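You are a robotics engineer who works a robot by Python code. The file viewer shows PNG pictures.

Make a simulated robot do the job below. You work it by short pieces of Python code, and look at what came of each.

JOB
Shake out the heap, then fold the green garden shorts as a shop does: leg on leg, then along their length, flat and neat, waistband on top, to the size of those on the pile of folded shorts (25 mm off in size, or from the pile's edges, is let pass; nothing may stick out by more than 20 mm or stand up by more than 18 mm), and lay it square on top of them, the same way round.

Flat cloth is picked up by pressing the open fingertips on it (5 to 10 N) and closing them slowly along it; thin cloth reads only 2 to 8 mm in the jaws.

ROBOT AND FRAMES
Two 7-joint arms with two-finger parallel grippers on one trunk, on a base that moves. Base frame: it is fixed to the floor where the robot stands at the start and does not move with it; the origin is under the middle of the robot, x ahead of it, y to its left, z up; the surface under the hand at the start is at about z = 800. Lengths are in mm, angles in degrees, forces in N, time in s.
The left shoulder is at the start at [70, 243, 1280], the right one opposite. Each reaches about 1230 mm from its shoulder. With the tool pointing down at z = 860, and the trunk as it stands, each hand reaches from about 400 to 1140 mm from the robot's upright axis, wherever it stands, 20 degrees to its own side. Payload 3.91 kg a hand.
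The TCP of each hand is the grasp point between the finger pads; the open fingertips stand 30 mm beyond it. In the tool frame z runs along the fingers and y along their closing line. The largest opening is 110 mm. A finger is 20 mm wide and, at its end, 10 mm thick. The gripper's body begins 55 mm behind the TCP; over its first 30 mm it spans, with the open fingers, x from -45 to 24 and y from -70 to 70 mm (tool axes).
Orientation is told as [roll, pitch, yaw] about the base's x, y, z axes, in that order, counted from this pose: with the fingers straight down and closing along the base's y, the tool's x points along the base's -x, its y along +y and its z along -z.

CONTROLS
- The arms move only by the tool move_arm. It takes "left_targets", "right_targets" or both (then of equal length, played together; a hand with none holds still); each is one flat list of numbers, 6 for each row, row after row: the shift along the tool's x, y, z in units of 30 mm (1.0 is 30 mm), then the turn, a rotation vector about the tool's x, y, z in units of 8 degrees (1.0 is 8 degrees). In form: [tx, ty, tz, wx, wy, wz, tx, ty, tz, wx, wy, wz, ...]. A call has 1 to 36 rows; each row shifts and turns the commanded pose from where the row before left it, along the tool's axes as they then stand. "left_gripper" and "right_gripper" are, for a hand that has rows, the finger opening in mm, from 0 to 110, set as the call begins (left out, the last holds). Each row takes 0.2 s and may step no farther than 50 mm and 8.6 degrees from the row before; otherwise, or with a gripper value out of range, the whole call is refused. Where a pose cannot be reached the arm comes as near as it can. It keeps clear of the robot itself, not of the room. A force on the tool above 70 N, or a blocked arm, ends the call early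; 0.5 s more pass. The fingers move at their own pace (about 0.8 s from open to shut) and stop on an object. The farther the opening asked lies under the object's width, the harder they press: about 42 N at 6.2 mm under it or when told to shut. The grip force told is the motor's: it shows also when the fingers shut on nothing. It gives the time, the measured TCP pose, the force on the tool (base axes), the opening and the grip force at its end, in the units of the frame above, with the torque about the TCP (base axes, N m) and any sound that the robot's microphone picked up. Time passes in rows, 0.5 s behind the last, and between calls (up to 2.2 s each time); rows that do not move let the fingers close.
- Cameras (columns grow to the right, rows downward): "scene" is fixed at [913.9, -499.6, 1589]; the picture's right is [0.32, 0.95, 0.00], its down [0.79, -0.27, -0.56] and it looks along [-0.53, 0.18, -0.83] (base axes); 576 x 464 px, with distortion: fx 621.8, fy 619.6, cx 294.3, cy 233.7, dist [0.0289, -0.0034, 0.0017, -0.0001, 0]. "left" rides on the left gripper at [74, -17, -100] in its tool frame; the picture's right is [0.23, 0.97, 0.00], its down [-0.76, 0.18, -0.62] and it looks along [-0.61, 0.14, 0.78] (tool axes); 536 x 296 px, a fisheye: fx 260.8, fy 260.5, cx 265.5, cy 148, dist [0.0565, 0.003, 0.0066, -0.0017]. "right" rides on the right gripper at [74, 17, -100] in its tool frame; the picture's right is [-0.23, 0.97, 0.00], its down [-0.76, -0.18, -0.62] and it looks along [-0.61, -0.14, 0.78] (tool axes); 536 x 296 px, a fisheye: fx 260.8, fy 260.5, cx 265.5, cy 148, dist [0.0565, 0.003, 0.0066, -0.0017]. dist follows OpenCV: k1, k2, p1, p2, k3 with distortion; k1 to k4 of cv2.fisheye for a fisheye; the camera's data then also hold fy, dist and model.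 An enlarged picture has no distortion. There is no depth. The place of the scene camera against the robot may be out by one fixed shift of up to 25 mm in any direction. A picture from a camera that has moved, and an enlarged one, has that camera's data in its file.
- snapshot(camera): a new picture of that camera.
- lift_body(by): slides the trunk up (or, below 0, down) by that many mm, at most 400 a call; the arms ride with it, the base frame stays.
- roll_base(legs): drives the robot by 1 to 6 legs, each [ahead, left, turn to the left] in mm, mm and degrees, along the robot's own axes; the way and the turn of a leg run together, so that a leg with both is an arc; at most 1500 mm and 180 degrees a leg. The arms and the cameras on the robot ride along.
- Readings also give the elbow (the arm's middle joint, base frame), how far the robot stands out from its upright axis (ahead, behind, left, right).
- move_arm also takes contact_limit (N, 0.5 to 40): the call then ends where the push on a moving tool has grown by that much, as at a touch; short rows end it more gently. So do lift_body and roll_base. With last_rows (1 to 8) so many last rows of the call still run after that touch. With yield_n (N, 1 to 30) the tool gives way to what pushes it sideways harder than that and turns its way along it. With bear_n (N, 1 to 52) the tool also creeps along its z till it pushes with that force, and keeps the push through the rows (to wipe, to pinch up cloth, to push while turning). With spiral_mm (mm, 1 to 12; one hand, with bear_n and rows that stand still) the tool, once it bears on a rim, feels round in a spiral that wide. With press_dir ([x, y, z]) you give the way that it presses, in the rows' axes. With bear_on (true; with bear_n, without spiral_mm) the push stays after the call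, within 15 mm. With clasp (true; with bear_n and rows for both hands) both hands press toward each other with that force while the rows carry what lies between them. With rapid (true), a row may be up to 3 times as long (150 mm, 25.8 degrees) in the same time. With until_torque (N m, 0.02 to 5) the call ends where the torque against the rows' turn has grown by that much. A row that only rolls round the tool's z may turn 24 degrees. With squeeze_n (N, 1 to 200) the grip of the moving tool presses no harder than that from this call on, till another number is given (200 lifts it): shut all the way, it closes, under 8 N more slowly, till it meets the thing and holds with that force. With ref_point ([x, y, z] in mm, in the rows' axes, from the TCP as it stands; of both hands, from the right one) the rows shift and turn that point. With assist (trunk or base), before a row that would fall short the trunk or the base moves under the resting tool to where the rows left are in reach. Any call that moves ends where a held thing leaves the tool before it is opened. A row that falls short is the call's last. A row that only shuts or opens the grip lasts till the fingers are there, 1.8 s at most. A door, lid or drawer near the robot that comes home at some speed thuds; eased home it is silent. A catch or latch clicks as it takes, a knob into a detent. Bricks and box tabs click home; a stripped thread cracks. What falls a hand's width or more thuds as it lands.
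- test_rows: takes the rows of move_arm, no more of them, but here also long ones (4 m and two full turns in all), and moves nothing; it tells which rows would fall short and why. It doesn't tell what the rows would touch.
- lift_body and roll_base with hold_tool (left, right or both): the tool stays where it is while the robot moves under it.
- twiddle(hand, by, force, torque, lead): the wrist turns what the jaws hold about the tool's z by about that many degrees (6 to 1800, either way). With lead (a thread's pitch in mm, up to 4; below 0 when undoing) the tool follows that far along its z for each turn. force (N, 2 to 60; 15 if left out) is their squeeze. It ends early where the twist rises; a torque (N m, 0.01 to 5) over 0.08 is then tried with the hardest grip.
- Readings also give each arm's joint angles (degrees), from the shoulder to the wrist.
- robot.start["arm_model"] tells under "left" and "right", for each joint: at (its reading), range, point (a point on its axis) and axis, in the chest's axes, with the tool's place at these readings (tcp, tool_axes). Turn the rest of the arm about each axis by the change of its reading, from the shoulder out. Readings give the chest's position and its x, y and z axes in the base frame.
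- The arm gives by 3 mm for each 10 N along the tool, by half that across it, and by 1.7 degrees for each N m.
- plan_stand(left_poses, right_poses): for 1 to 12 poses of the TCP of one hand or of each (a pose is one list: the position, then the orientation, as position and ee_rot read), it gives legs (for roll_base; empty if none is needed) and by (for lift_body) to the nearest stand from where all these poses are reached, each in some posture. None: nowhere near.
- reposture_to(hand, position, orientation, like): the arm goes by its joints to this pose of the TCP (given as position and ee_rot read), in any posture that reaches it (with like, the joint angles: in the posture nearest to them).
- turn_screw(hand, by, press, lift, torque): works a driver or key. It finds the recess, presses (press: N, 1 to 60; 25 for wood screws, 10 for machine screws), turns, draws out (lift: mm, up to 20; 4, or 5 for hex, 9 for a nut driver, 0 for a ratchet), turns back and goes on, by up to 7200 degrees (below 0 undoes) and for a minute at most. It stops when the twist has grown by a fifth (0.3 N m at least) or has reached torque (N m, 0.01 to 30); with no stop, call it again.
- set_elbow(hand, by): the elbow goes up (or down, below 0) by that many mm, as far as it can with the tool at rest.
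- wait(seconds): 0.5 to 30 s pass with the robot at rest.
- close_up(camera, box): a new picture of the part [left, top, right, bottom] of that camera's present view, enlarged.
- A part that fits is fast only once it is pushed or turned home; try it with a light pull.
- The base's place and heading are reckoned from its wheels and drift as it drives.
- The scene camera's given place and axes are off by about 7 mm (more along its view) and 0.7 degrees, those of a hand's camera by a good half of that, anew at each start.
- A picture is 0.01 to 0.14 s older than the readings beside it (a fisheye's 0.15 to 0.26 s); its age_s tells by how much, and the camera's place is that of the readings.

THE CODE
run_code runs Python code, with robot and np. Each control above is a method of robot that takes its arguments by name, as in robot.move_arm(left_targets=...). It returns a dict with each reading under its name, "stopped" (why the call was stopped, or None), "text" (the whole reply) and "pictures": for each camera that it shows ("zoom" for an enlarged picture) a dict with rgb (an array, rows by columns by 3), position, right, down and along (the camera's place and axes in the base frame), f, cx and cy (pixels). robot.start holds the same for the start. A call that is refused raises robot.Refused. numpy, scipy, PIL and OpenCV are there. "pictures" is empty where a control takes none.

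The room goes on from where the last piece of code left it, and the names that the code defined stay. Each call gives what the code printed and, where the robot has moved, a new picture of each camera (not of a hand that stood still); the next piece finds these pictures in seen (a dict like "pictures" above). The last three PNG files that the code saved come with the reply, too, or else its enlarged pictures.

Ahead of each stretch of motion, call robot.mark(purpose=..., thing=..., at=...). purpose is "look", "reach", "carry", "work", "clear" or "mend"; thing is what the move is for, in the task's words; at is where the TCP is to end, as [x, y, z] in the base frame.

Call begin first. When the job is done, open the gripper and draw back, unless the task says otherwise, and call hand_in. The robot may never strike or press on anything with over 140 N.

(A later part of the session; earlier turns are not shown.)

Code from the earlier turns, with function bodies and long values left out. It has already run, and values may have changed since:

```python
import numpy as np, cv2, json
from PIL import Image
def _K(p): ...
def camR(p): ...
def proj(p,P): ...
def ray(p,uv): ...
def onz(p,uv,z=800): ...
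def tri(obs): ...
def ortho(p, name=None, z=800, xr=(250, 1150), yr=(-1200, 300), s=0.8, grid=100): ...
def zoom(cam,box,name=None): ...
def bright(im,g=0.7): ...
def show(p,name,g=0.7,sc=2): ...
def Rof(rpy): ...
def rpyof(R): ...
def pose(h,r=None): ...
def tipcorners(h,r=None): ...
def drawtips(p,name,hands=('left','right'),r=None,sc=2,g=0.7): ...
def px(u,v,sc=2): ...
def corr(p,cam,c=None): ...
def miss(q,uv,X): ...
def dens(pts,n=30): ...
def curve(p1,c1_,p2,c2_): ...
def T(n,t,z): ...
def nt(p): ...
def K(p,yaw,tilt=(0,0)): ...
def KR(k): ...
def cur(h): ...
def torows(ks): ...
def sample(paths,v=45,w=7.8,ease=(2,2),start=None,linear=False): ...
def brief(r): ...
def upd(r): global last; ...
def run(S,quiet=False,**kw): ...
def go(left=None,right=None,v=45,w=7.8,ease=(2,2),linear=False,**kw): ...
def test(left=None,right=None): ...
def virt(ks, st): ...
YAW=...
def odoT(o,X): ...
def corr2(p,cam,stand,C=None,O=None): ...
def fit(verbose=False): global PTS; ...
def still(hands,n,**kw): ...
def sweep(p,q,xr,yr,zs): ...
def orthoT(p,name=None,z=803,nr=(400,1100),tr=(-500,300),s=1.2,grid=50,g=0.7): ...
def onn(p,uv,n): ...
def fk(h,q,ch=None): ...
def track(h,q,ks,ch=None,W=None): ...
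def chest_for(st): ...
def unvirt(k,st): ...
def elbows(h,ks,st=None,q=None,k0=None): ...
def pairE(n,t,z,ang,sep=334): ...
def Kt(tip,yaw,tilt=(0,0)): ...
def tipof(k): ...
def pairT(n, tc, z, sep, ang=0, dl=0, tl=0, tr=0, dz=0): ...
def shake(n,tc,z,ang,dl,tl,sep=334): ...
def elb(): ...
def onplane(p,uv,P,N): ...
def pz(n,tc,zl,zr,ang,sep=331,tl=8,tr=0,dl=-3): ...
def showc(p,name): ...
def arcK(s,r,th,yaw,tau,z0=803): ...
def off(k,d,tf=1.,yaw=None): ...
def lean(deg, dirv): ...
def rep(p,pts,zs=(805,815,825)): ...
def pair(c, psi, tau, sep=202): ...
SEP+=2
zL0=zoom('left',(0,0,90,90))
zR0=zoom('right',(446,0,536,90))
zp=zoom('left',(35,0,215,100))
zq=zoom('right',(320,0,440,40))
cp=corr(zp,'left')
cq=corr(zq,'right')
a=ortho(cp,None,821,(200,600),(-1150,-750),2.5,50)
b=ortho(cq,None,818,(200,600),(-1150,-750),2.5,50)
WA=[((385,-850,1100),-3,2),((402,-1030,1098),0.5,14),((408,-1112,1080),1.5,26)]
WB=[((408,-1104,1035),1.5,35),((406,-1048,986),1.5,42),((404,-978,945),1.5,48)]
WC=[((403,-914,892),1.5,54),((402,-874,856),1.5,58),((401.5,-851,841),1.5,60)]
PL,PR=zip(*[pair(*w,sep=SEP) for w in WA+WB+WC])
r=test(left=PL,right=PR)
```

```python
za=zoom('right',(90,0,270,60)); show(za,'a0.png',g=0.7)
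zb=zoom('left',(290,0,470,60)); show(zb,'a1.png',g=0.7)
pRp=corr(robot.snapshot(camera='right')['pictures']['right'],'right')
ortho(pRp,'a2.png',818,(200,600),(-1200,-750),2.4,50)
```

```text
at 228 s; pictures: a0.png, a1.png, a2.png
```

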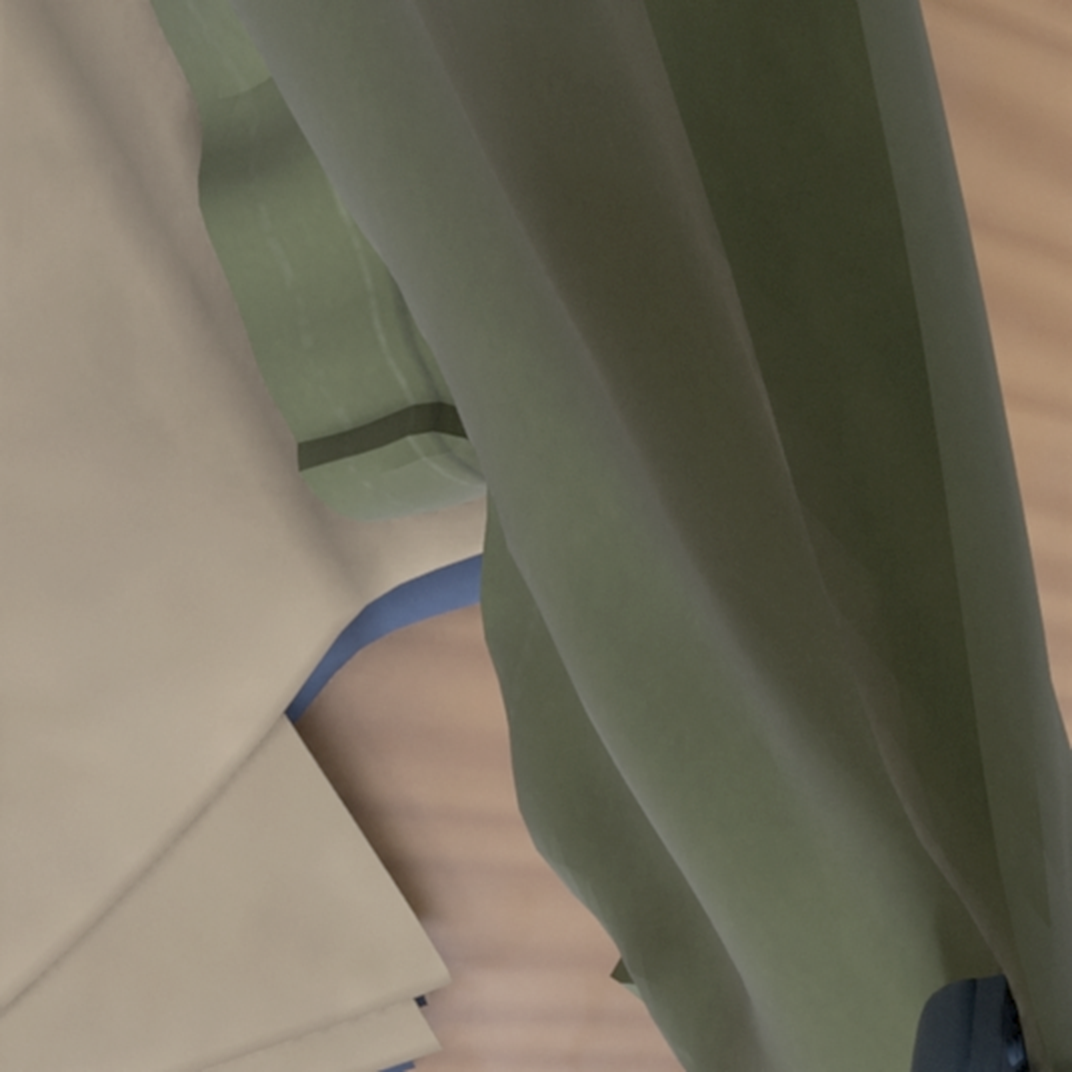

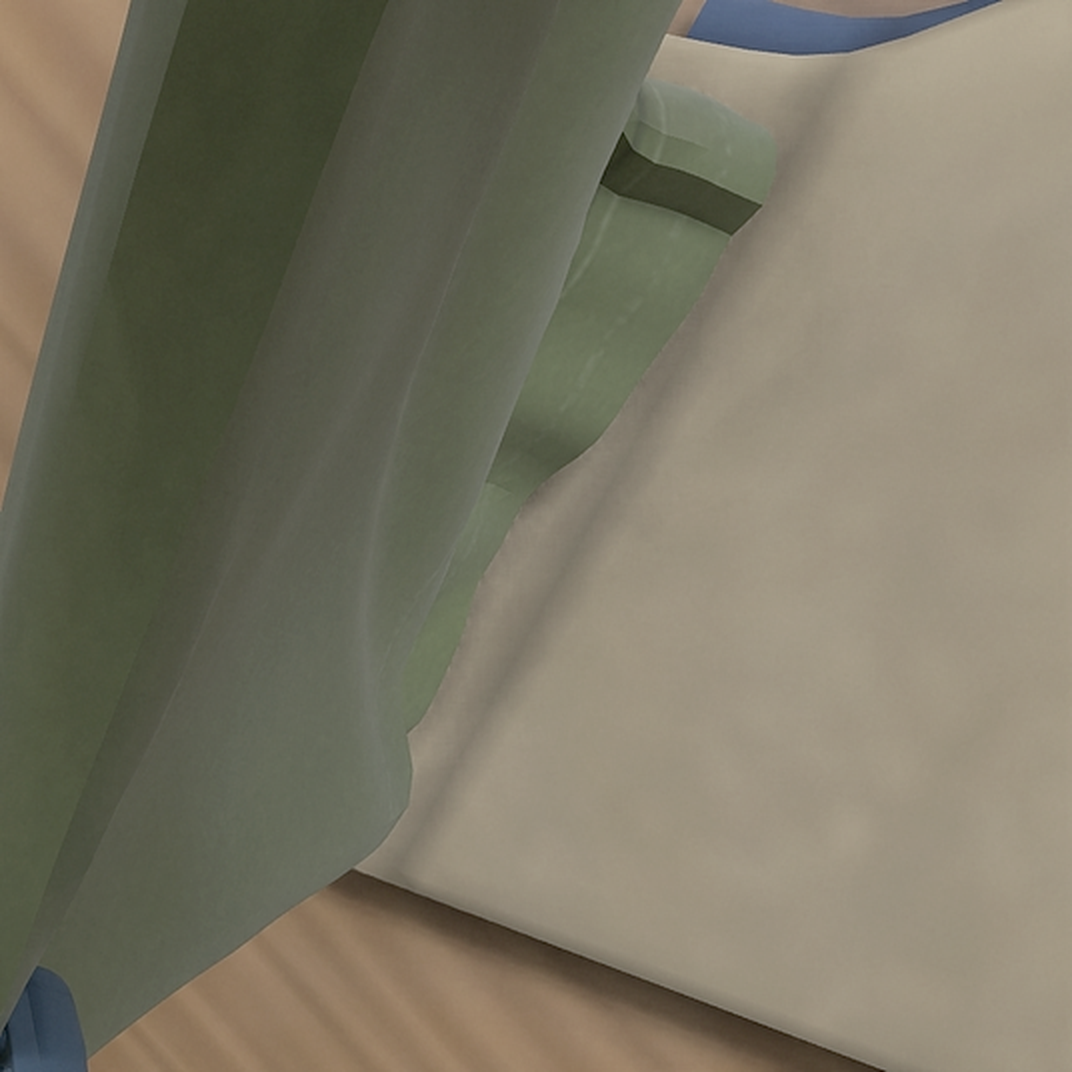

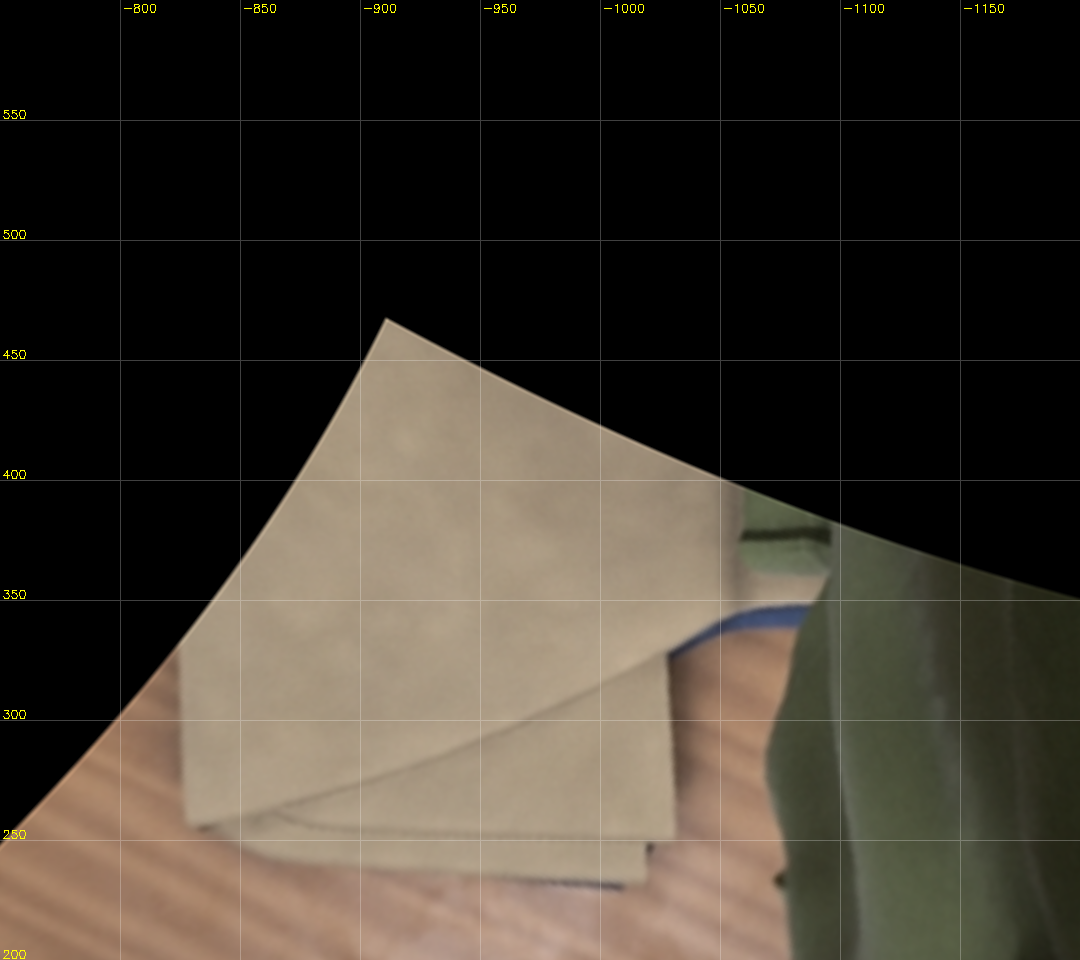

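```python
ca,cb=corr(za,'right'),corr(zb,'left')
for a,b in (((298,442),(730,236)),((299,470),(762,205)),((200,185),(600,438)),((228,97),(522,505)),((440,404),(650,196)),((287,712),(1000,-5))):
    print(tri([(ca,px(*a)),(cb,px(*b))]))
```

```text
(array([  379.2, -1059.6,   808.9]), [0.4, 0.4])
(array([  374.1, -1057.3,   817.5]), [0.5, 0.5])
(array([  423.1, -1065.3,   837.8]), [1.3, 1.3])
(array([  440.8, -1075.5,   802.4]), [3.5, 3.5])
(array([  380.9, -1086.2,   854.5]), [6.2, 6.2])
(array([  318.9, -1024.5,   753.1]), [4.4, 4.4])
at 228 s; pictures: none, as the robot has not moved
```

```python
WA2=[((408,-1135,1108),1.5,27),((408,-1195,1105),1.5,28)]
WB=[((408,-1165,1068),1.5,31),((407,-1105,1026),1.5,37),((406,-1050,988),1.5,42),((404,-978,945),1.5,48)]
PL,PR=zip(*[pair(*w,sep=SEP) for w in WA2+WB+WC])
r=test(left=PL,right=PR)
if 'every row' in r['text']:
    robot.mark(purpose='mend',thing='free the waistband so that it trails the right way',at=[float(v) for v in PR[1][:3]])
    go(left=PL[:2],right=PR[:2],v=16,w=4,ease=(2,3))
    robot.wait(seconds=0.8)
    za=zoom('right',(90,0,270,60)); show(za,'a0.png',g=0.7)
    zb=zoom('left',(290,0,470,60)); show(zb,'a1.png',g=0.7)
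```

```text
every row is in reach
rows 9
t 230.1 stopped: None
  left [508.9, -1178.2, 1131.7] [-27.7, 0.0, 1.4] F [-2.1, -0.3, -1.4] w 7.8 grip 24.9 q [94.8, 1.5, -93.5, 74.1, -82.6, 60.0, -95.2] elb [407.0, -588.0, 1324.0]
  right [306.5, -1183.8, 1131.1] [27.8, 0.1, -178.5] F [1.7, 0.0, -1.4] w 7.8 grip 31.3 q [106.8, 63.8, -106.1, 126.9, -104.1, 105.5, 46.9] elb [-56.0, -1444.0, 1349.0]
   ["left joints allow a turn about the tool's z of: [70.0, -310.0]", "right joints allow a turn about the tool's z of: [130.0, -220.0]", 'stops so far: 1']
at 232 s; pictures: scene, right, left, a0.png, a1.png
```

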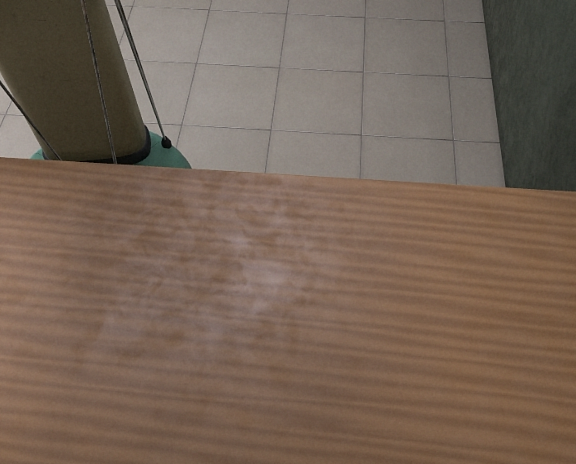

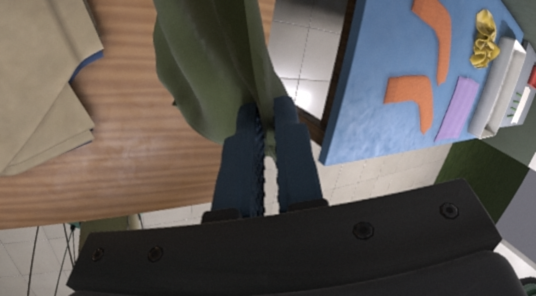

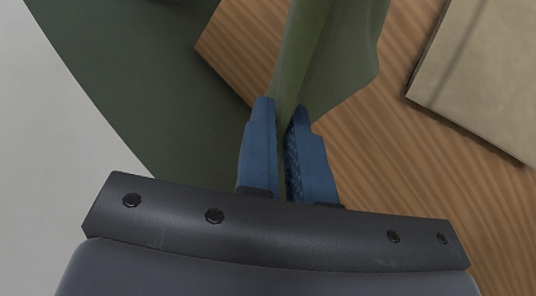

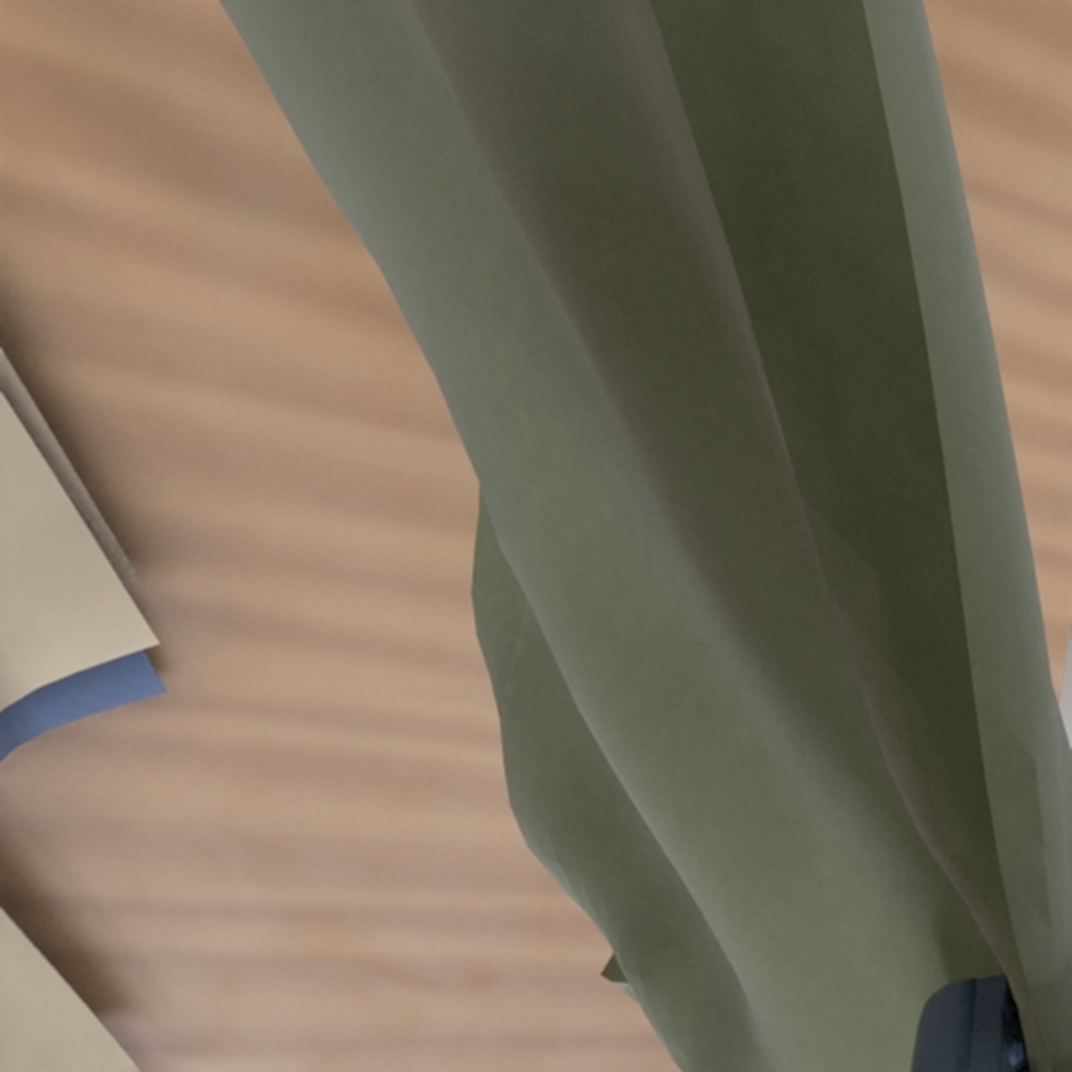

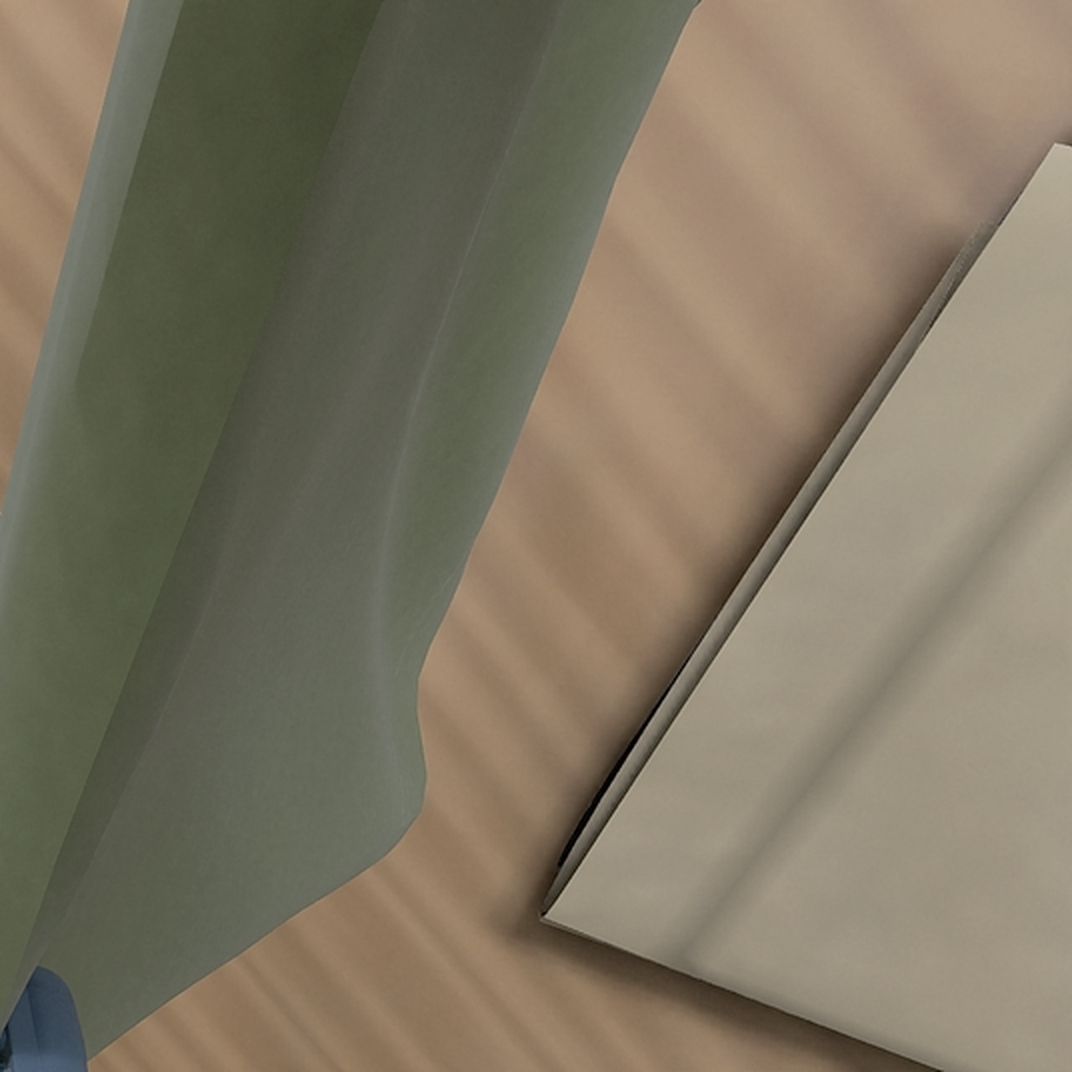

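```python
WB=[((408,-1178,1084),1.5,30),((408,-1135,1061),1.5,36),((407,-1098,1012),1.5,44),((406,-1045,980),1.5,48),((404,-985,943),1.5,52)]
PL,PR=zip(*[pair(*w,sep=SEP) for w in WB+WC])
r=test(left=PL,right=PR)
if 'every row' in r['text']:
    robot.mark(purpose='carry',thing='lay the folded green shorts on the pile',at=[float(v) for v in PR[-1][:3]])
    go(left=PL[:5],right=PR[:5],v=16,w=3,ease=(2,2))
    show(robot.snapshot(camera='left')['pictures']['left'],'a0.png')
    show(robot.snapshot(camera='right')['pictures']['right'],'a1.png')
```

```text
every row is in reach
rows 20
t 236.5 stopped: None
  left [505.9, -958.2, 960.3] [-52.0, -0.2, 1.5] F [-3.8, -0.4, -1.3] w 7.6 grip 24.1 q [77.7, 29.7, -95.1, 99.7, -95.1, 29.1, -100.3] elb [397.0, -323.0, 1173.0]
  right [301.7, -962.9, 960.9] [52.1, -0.1, -178.3] F [3.7, 0.1, -0.9] w 7.6 grip 29.8 q [104.1, 22.6, -130.3, 124.3, -102.3, 106.3, 87.4] elb [237.0, -1211.0, 1381.0]
   ["left joints allow a turn about the tool's z of: [60.0, -280.0]", "right joints allow a turn about the tool's z of: [80.0, -260.0]", 'stops so far: 1']
at 237 s; pictures: scene, right, left, a0.png, a1.png
```

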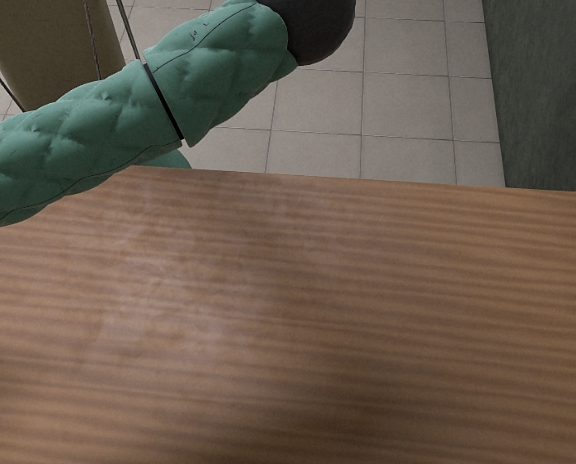

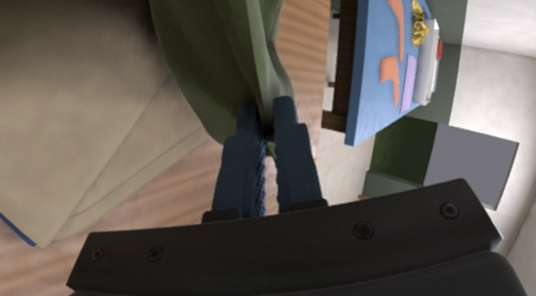

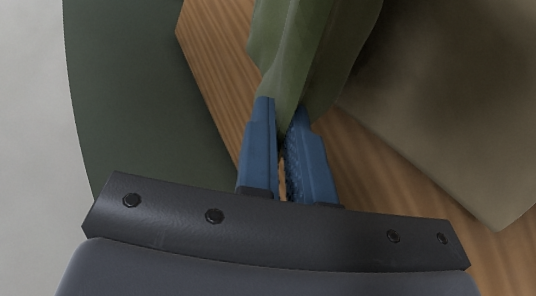

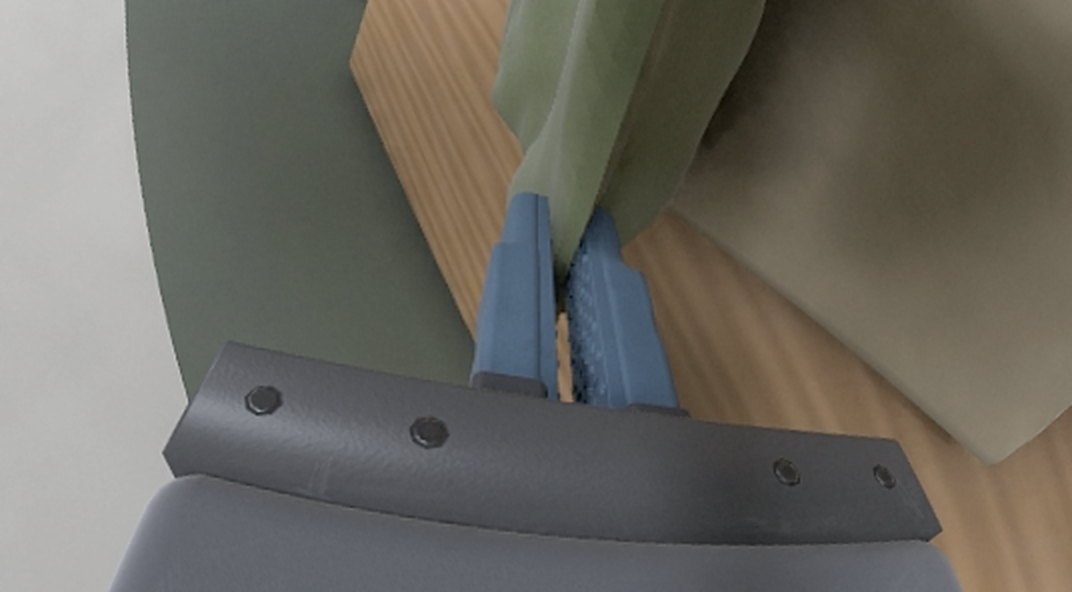

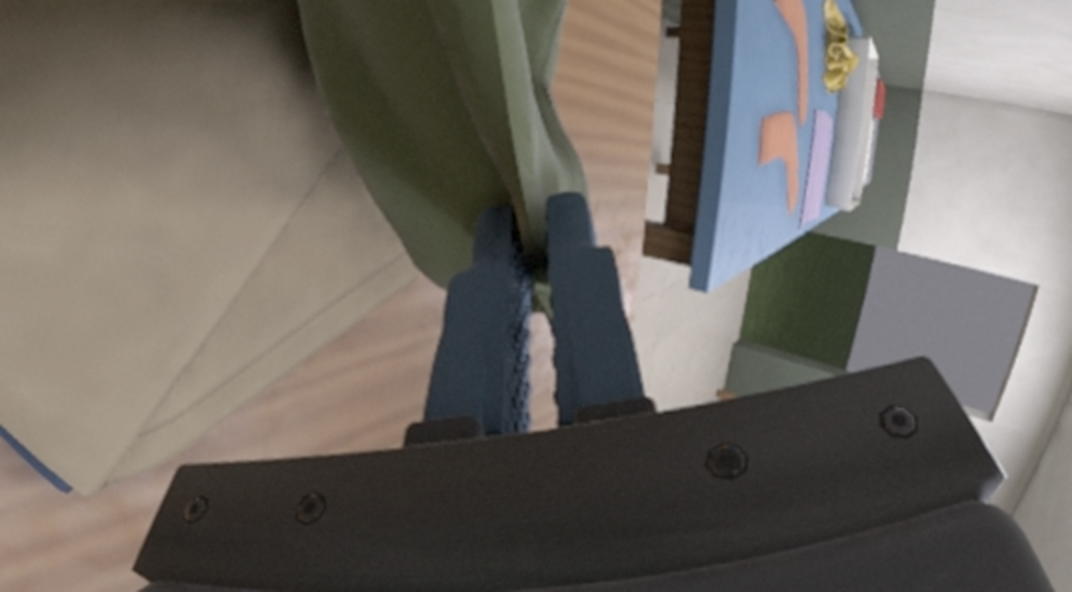

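```python
pl=corr(seen['left'],'left')
print([onz(pl,px(494,98),z)[0].round() for z in (815,830,845)], onz(pl,px(992,463),821).round(), onz(corr(seen['right'],'right'),px(86,494),819).round())
SEP=201
WC=[((403,-925,897),1.5,56),((402,-880,860),1.5,59)]
PL,PR=zip(*[pair(*w,sep=SEP) for w in WC])
robot.mark(purpose='carry',thing='lay the folded green shorts on the pile',at=[float(v) for v in PR[-1][:3]])
go(left=PL,right=PR,v=15,w=3,ease=(2,2))
pl=robot.snapshot(camera='left')['pictures']['left'];pr=robot.snapshot(camera='right')['pictures']['right']
show(pl,'a0.png');show(pr,'a1.png')
a=ortho(corr(pl,'left'),None,830,(200,600),(-1200,-750),2.4,50);b=ortho(corr(pr,'right'),None,830,(200,600),(-1200,-750),2.4,50)
a[480:]=b[480:];Image.fromarray(bright(a,0.7)).save('a2.png')
```

```text
[array([  554., -1188.,   815.]), array([  545., -1169.,   830.]), array([  537., -1149.,   845.])] [[ 535. -827.  821.]] [[ 256. -832.  819.]]
rows 12
t 239.6 stopped: None
  left [502.8, -851.5, 875.7] [-59.2, -0.1, 1.5] F [-1.3, -1.1, -0.8] w 7.6 grip 23.9 q [65.6, 40.0, -90.8, 101.9, -83.4, 21.9, -123.8] elb [338.0, -225.0, 1098.0]
  right [300.3, -857.4, 875.6] [59.2, -0.2, -178.3] F [1.5, -1.0, -0.4] w 7.3 grip 29.5 q [96.0, 5.8, -132.7, 113.8, -97.0, 108.2, 96.0] elb [307.0, -1068.0, 1311.0]
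   ["left joints allow a turn about the tool's z of: [40.0, -360.0]", "right joints allow a turn about the tool's z of: [70.0, -260.0]", 'stops so far: 1']
at 240 s; pictures: scene, right, left, a0.png, a1.png, a2.png
```

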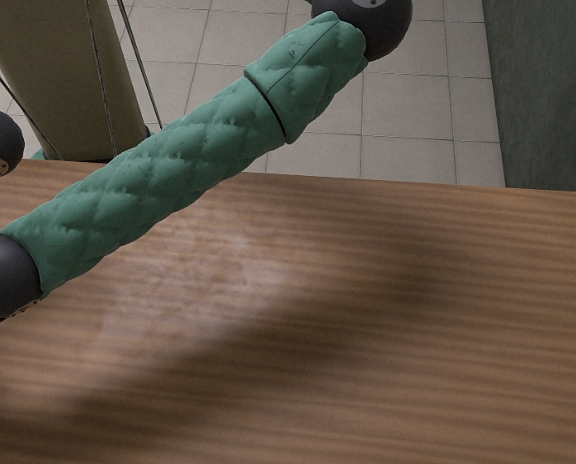

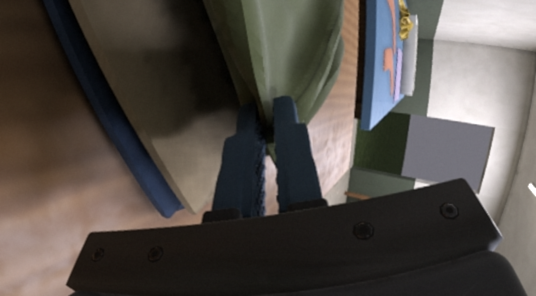

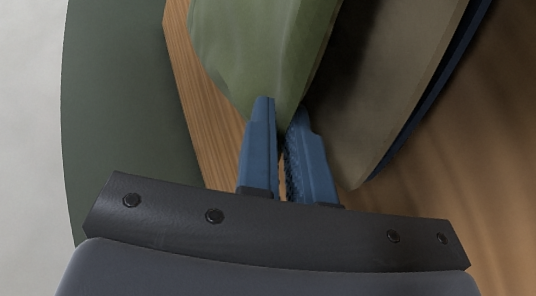

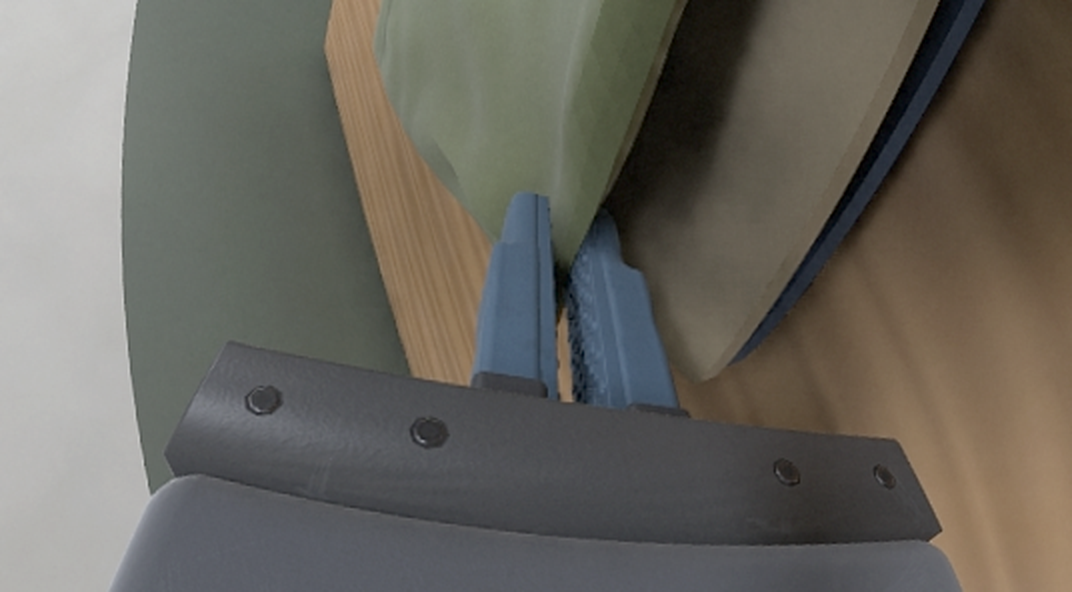

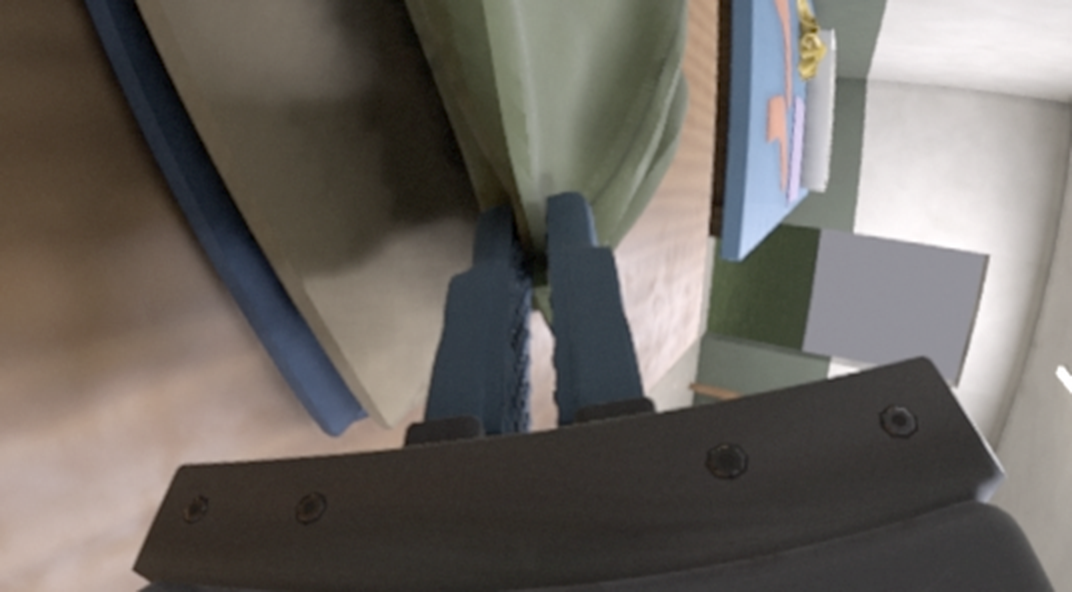

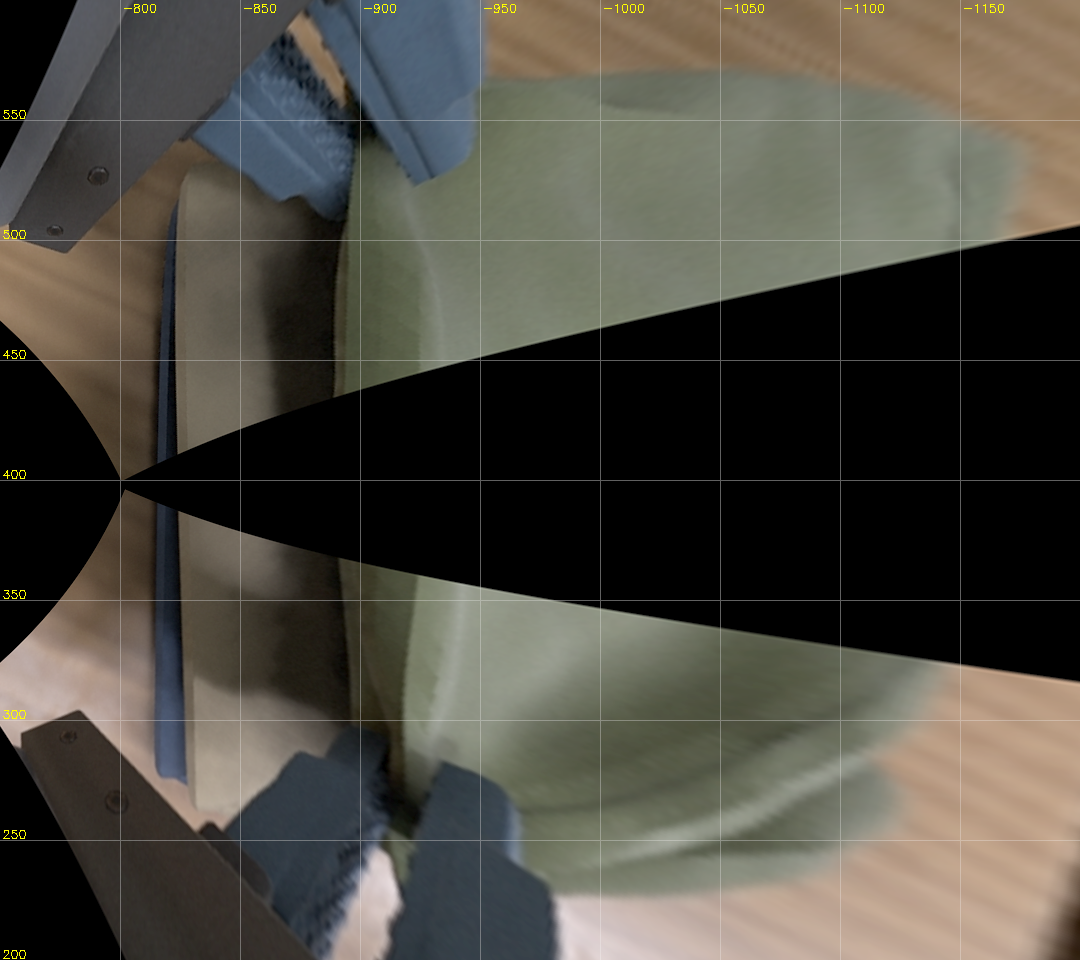

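```python
za=zoom('right',(230,0,400,40)); showc(za,'a0.png')
zb=zoom('left',(160,0,330,40)); showc(zb,'a1.png')
zc=zoom('left',(230,80,330,180)); zd=zoom('right',(220,80,320,180))
Image.fromarray(np.hstack([bright(zc['rgb'],0.6),bright(zd['rgb'],0.6)])).save('a2.png')
```

```text
at 241 s; pictures: a0.png, a1.png, a2.png
```

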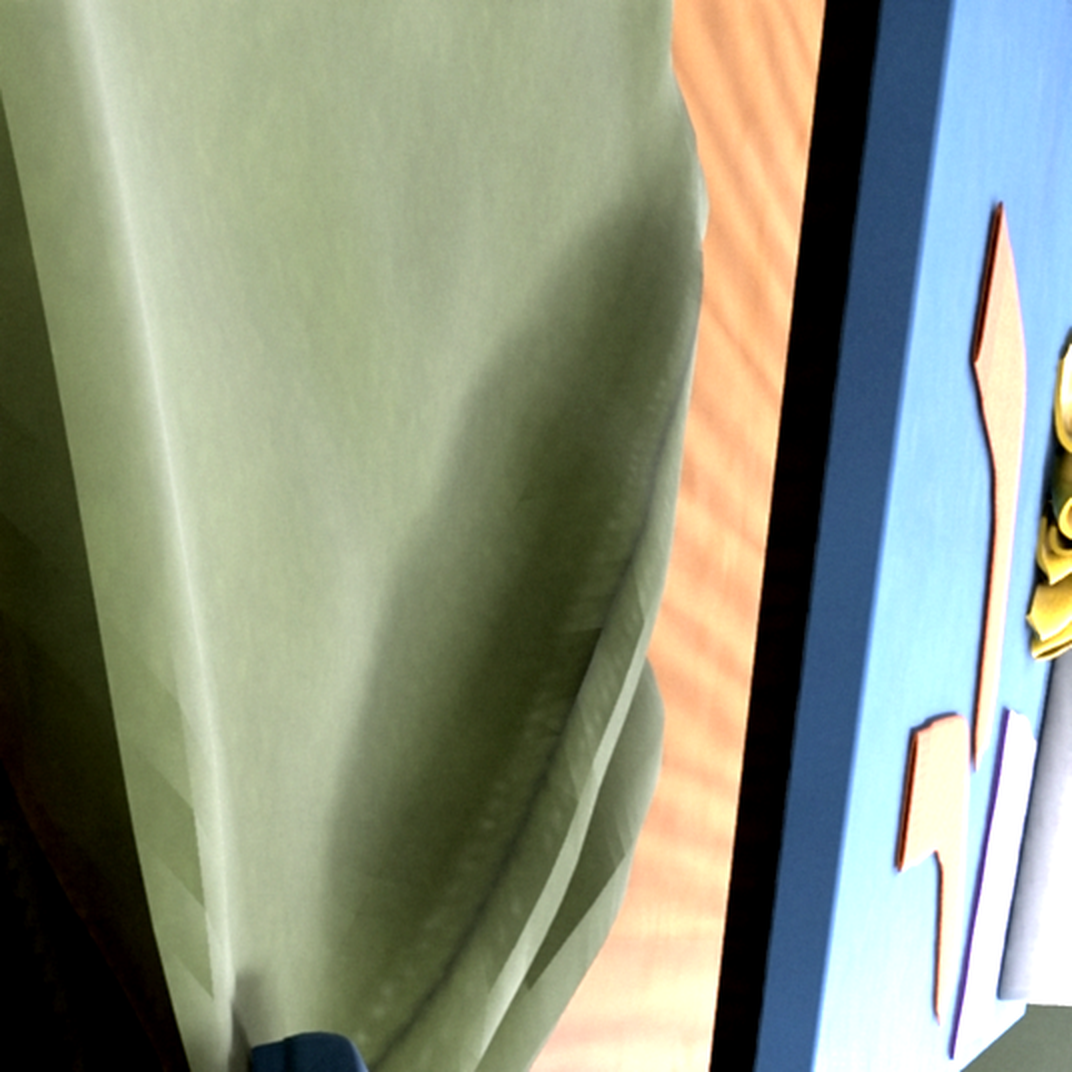

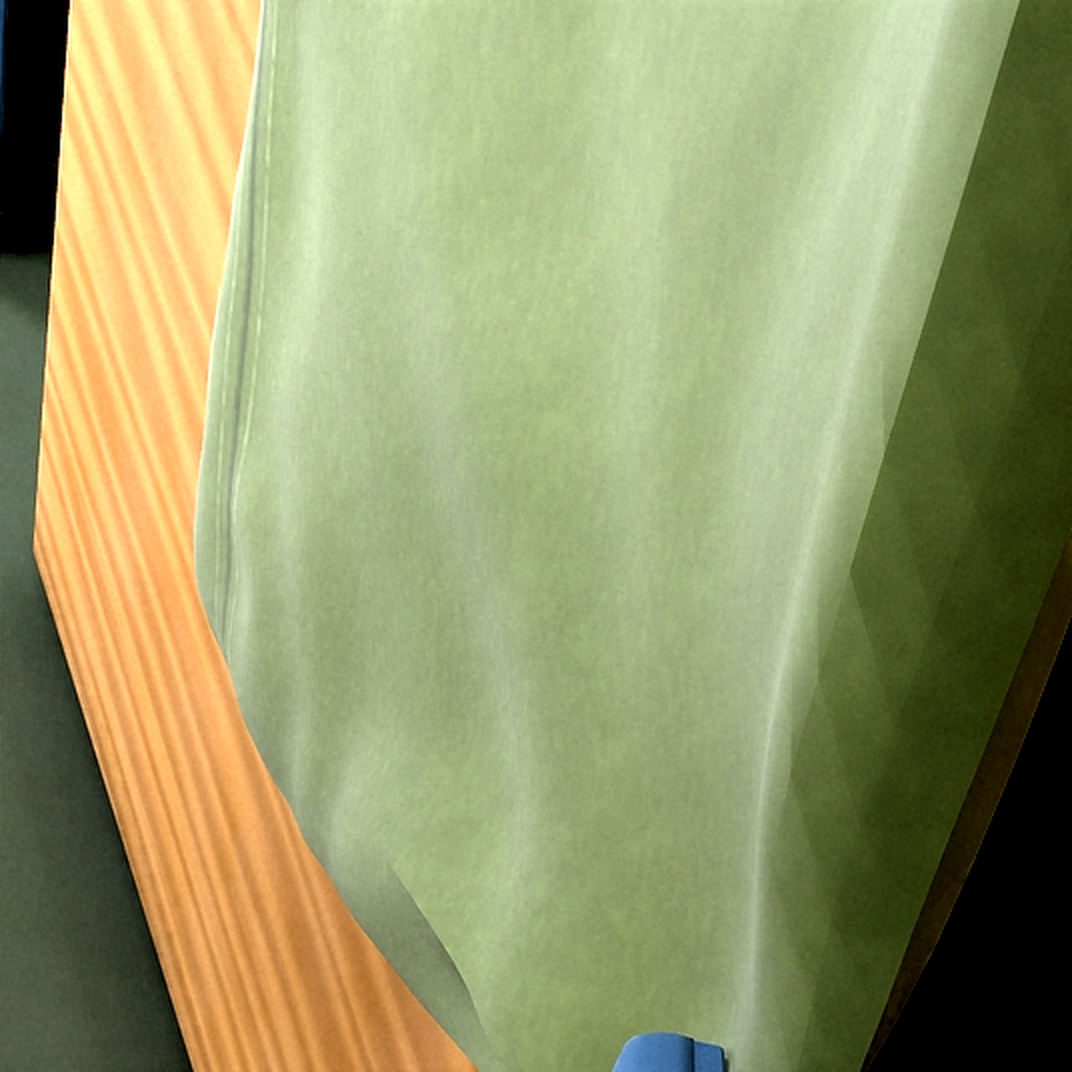

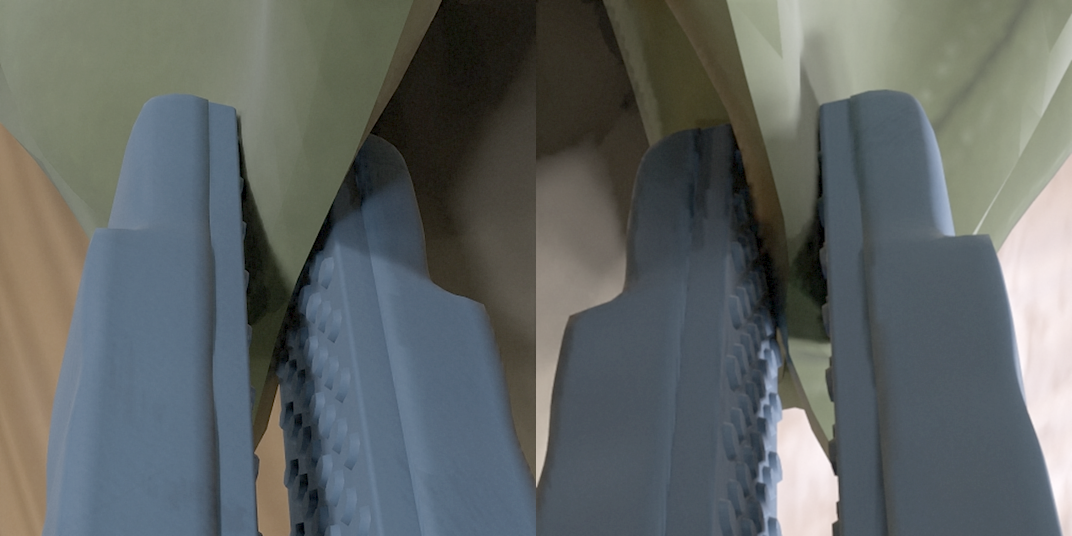

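```python
ca,cb=corr(za,'right'),corr(zb,'left')
def repb(p,pts,zs=(830,840,850,860)):
    for nm,uv in pts.items():
        print(nm,[tuple(onz(p,px(*uv),z)[0,:2].round().astype(int).tolist()) for z in zs])
repb(cb,{'waist far':(196,570),'wb seam far':(228,640),'far1':(300,820),'far2':(400,980),'waist mid':(262,0),'seam mid':(262,150),'fold':(1070,540)})
repb(ca,{'waist near':(706,215),'hip':(650,655),'leg corner':(663,720),'leg':(610,930),'leg2':(535,1070),'waist mid':(672,0)})
print(cb['position'],ca['position'])
print(tri([(cb,px(36,548)),(corr(pRp,'right'),[0,0])]) if False else '')
```

```text
waist far [(538, -1171), (529, -1138), (519, -1105), (510, -1072)]
wb seam far [(546, -1144), (536, -1114), (525, -1083), (515, -1052)]
far1 [(565, -1089), (554, -1062), (542, -1036), (530, -1010)]
far2 [(571, -1027), (559, -1006), (547, -985), (534, -964)]
waist mid [(428, -1140), (428, -1109), (427, -1079), (427, -1048)]
seam mid [(450, -1136), (448, -1106), (446, -1076), (444, -1045)]
fold [(448, -893), (446, -883), (444, -874), (442, -864)]
waist near [(358, -1163), (359, -1127), (360, -1092), (362, -1056)]
hip [(282, -1119), (291, -1087), (299, -1055), (308, -1024)]
leg corner [(265, -1127), (275, -1095), (285, -1062), (295, -1030)]
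leg [(232, -1085), (245, -1056), (258, -1028), (272, -999)]
leg2 [(223, -1035), (237, -1011), (251, -987), (265, -964)]
waist mid [(392, -1141), (390, -1107), (388, -1073), (386, -1040)]
[ 426.35989752 -780.49431261  947.79097023] [ 371.78448887 -784.30833015  935.5244633 ]
at 241 s; pictures: none, as the robot has not moved
```

```python
WF=[((401.5,-862,852),1.5,60),((401.5,-850,848),1.5,60)]
WR=[((401.5,-830,847),1.5,60),((401.5,-805,850),1.5,58),((401.5,-785,875),1.5,52)]
PL,PR=zip(*[pair(*w,sep=SEP) for w in WF+WR])
r=test(left=PL,right=PR)
if 'every row' in r['text']:
    robot.mark(purpose='carry',thing='lay the folded green shorts on the pile',at=[float(v) for v in PR[1][:3]])
    go(left=PL[:2],right=PR[:2],v=9,w=3,ease=(1,2))
    robot.mark(purpose='clear',thing='green shorts on the pile',at=[float(v) for v in PR[-1][:3]])
    still(['left','right'],3,left_gripper=36,right_gripper=36,squeeze_n=200)
    show(robot.snapshot(camera='left')['pictures']['left'],'a0.png');show(robot.snapshot(camera='right')['pictures']['right'],'a1.png')
```

```text
every row is in reach
rows 6
t 243.1 stopped: None
  left [501.0, -821.7, 862.7] [-60.4, 0.0, 1.3] F [0.6, -0.5, -0.2] w 7.6 grip 23.5 q [62.1, 42.6, -88.0, 102.3, -78.6, 22.4, -131.3] elb [318.0, -201.0, 1083.0]
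  right [300.7, -826.6, 863.4] [59.8, 0.1, -178.7] F [-0.2, -1.5, 0.0] w 7.3 grip 29.4 q [96.5, 0.4, -134.6, 111.0, -93.3, 105.6, 97.6] elb [317.0, -1019.0, 1315.0]
   ["left joints allow a turn about the tool's z of: [40.0, -360.0]", "right joints allow a turn about the tool's z of: [70.0, -260.0]", 'stops so far: 1']
t 244.3 stopped: None
  left [500.9, -822.9, 867.4] [-60.6, -0.1, 1.1] F [-0.6, -2.5, 10.2] w 34.3 grip 0.0 q [62.0, 42.6, -87.6, 102.2, -77.9, 22.7, -132.1] elb [319.0, -201.0, 1082.0]
  right [300.2, -827.0, 865.3] [60.2, 0.3, -178.8] F [-1.9, -4.5, 9.2] w 35.1 grip 0.0 q [96.6, 0.3, -134.6, 110.9, -93.2, 105.9, 97.6] elb [317.0, -1018.0, 1316.0]
   ["left joints allow a turn about the tool's z of: [40.0, -360.0]", "right joints allow a turn about the tool's z of: [70.0, -260.0]", 'stops so far: 1']
at 244 s; pictures: scene, right, left, a0.png, a1.png
```

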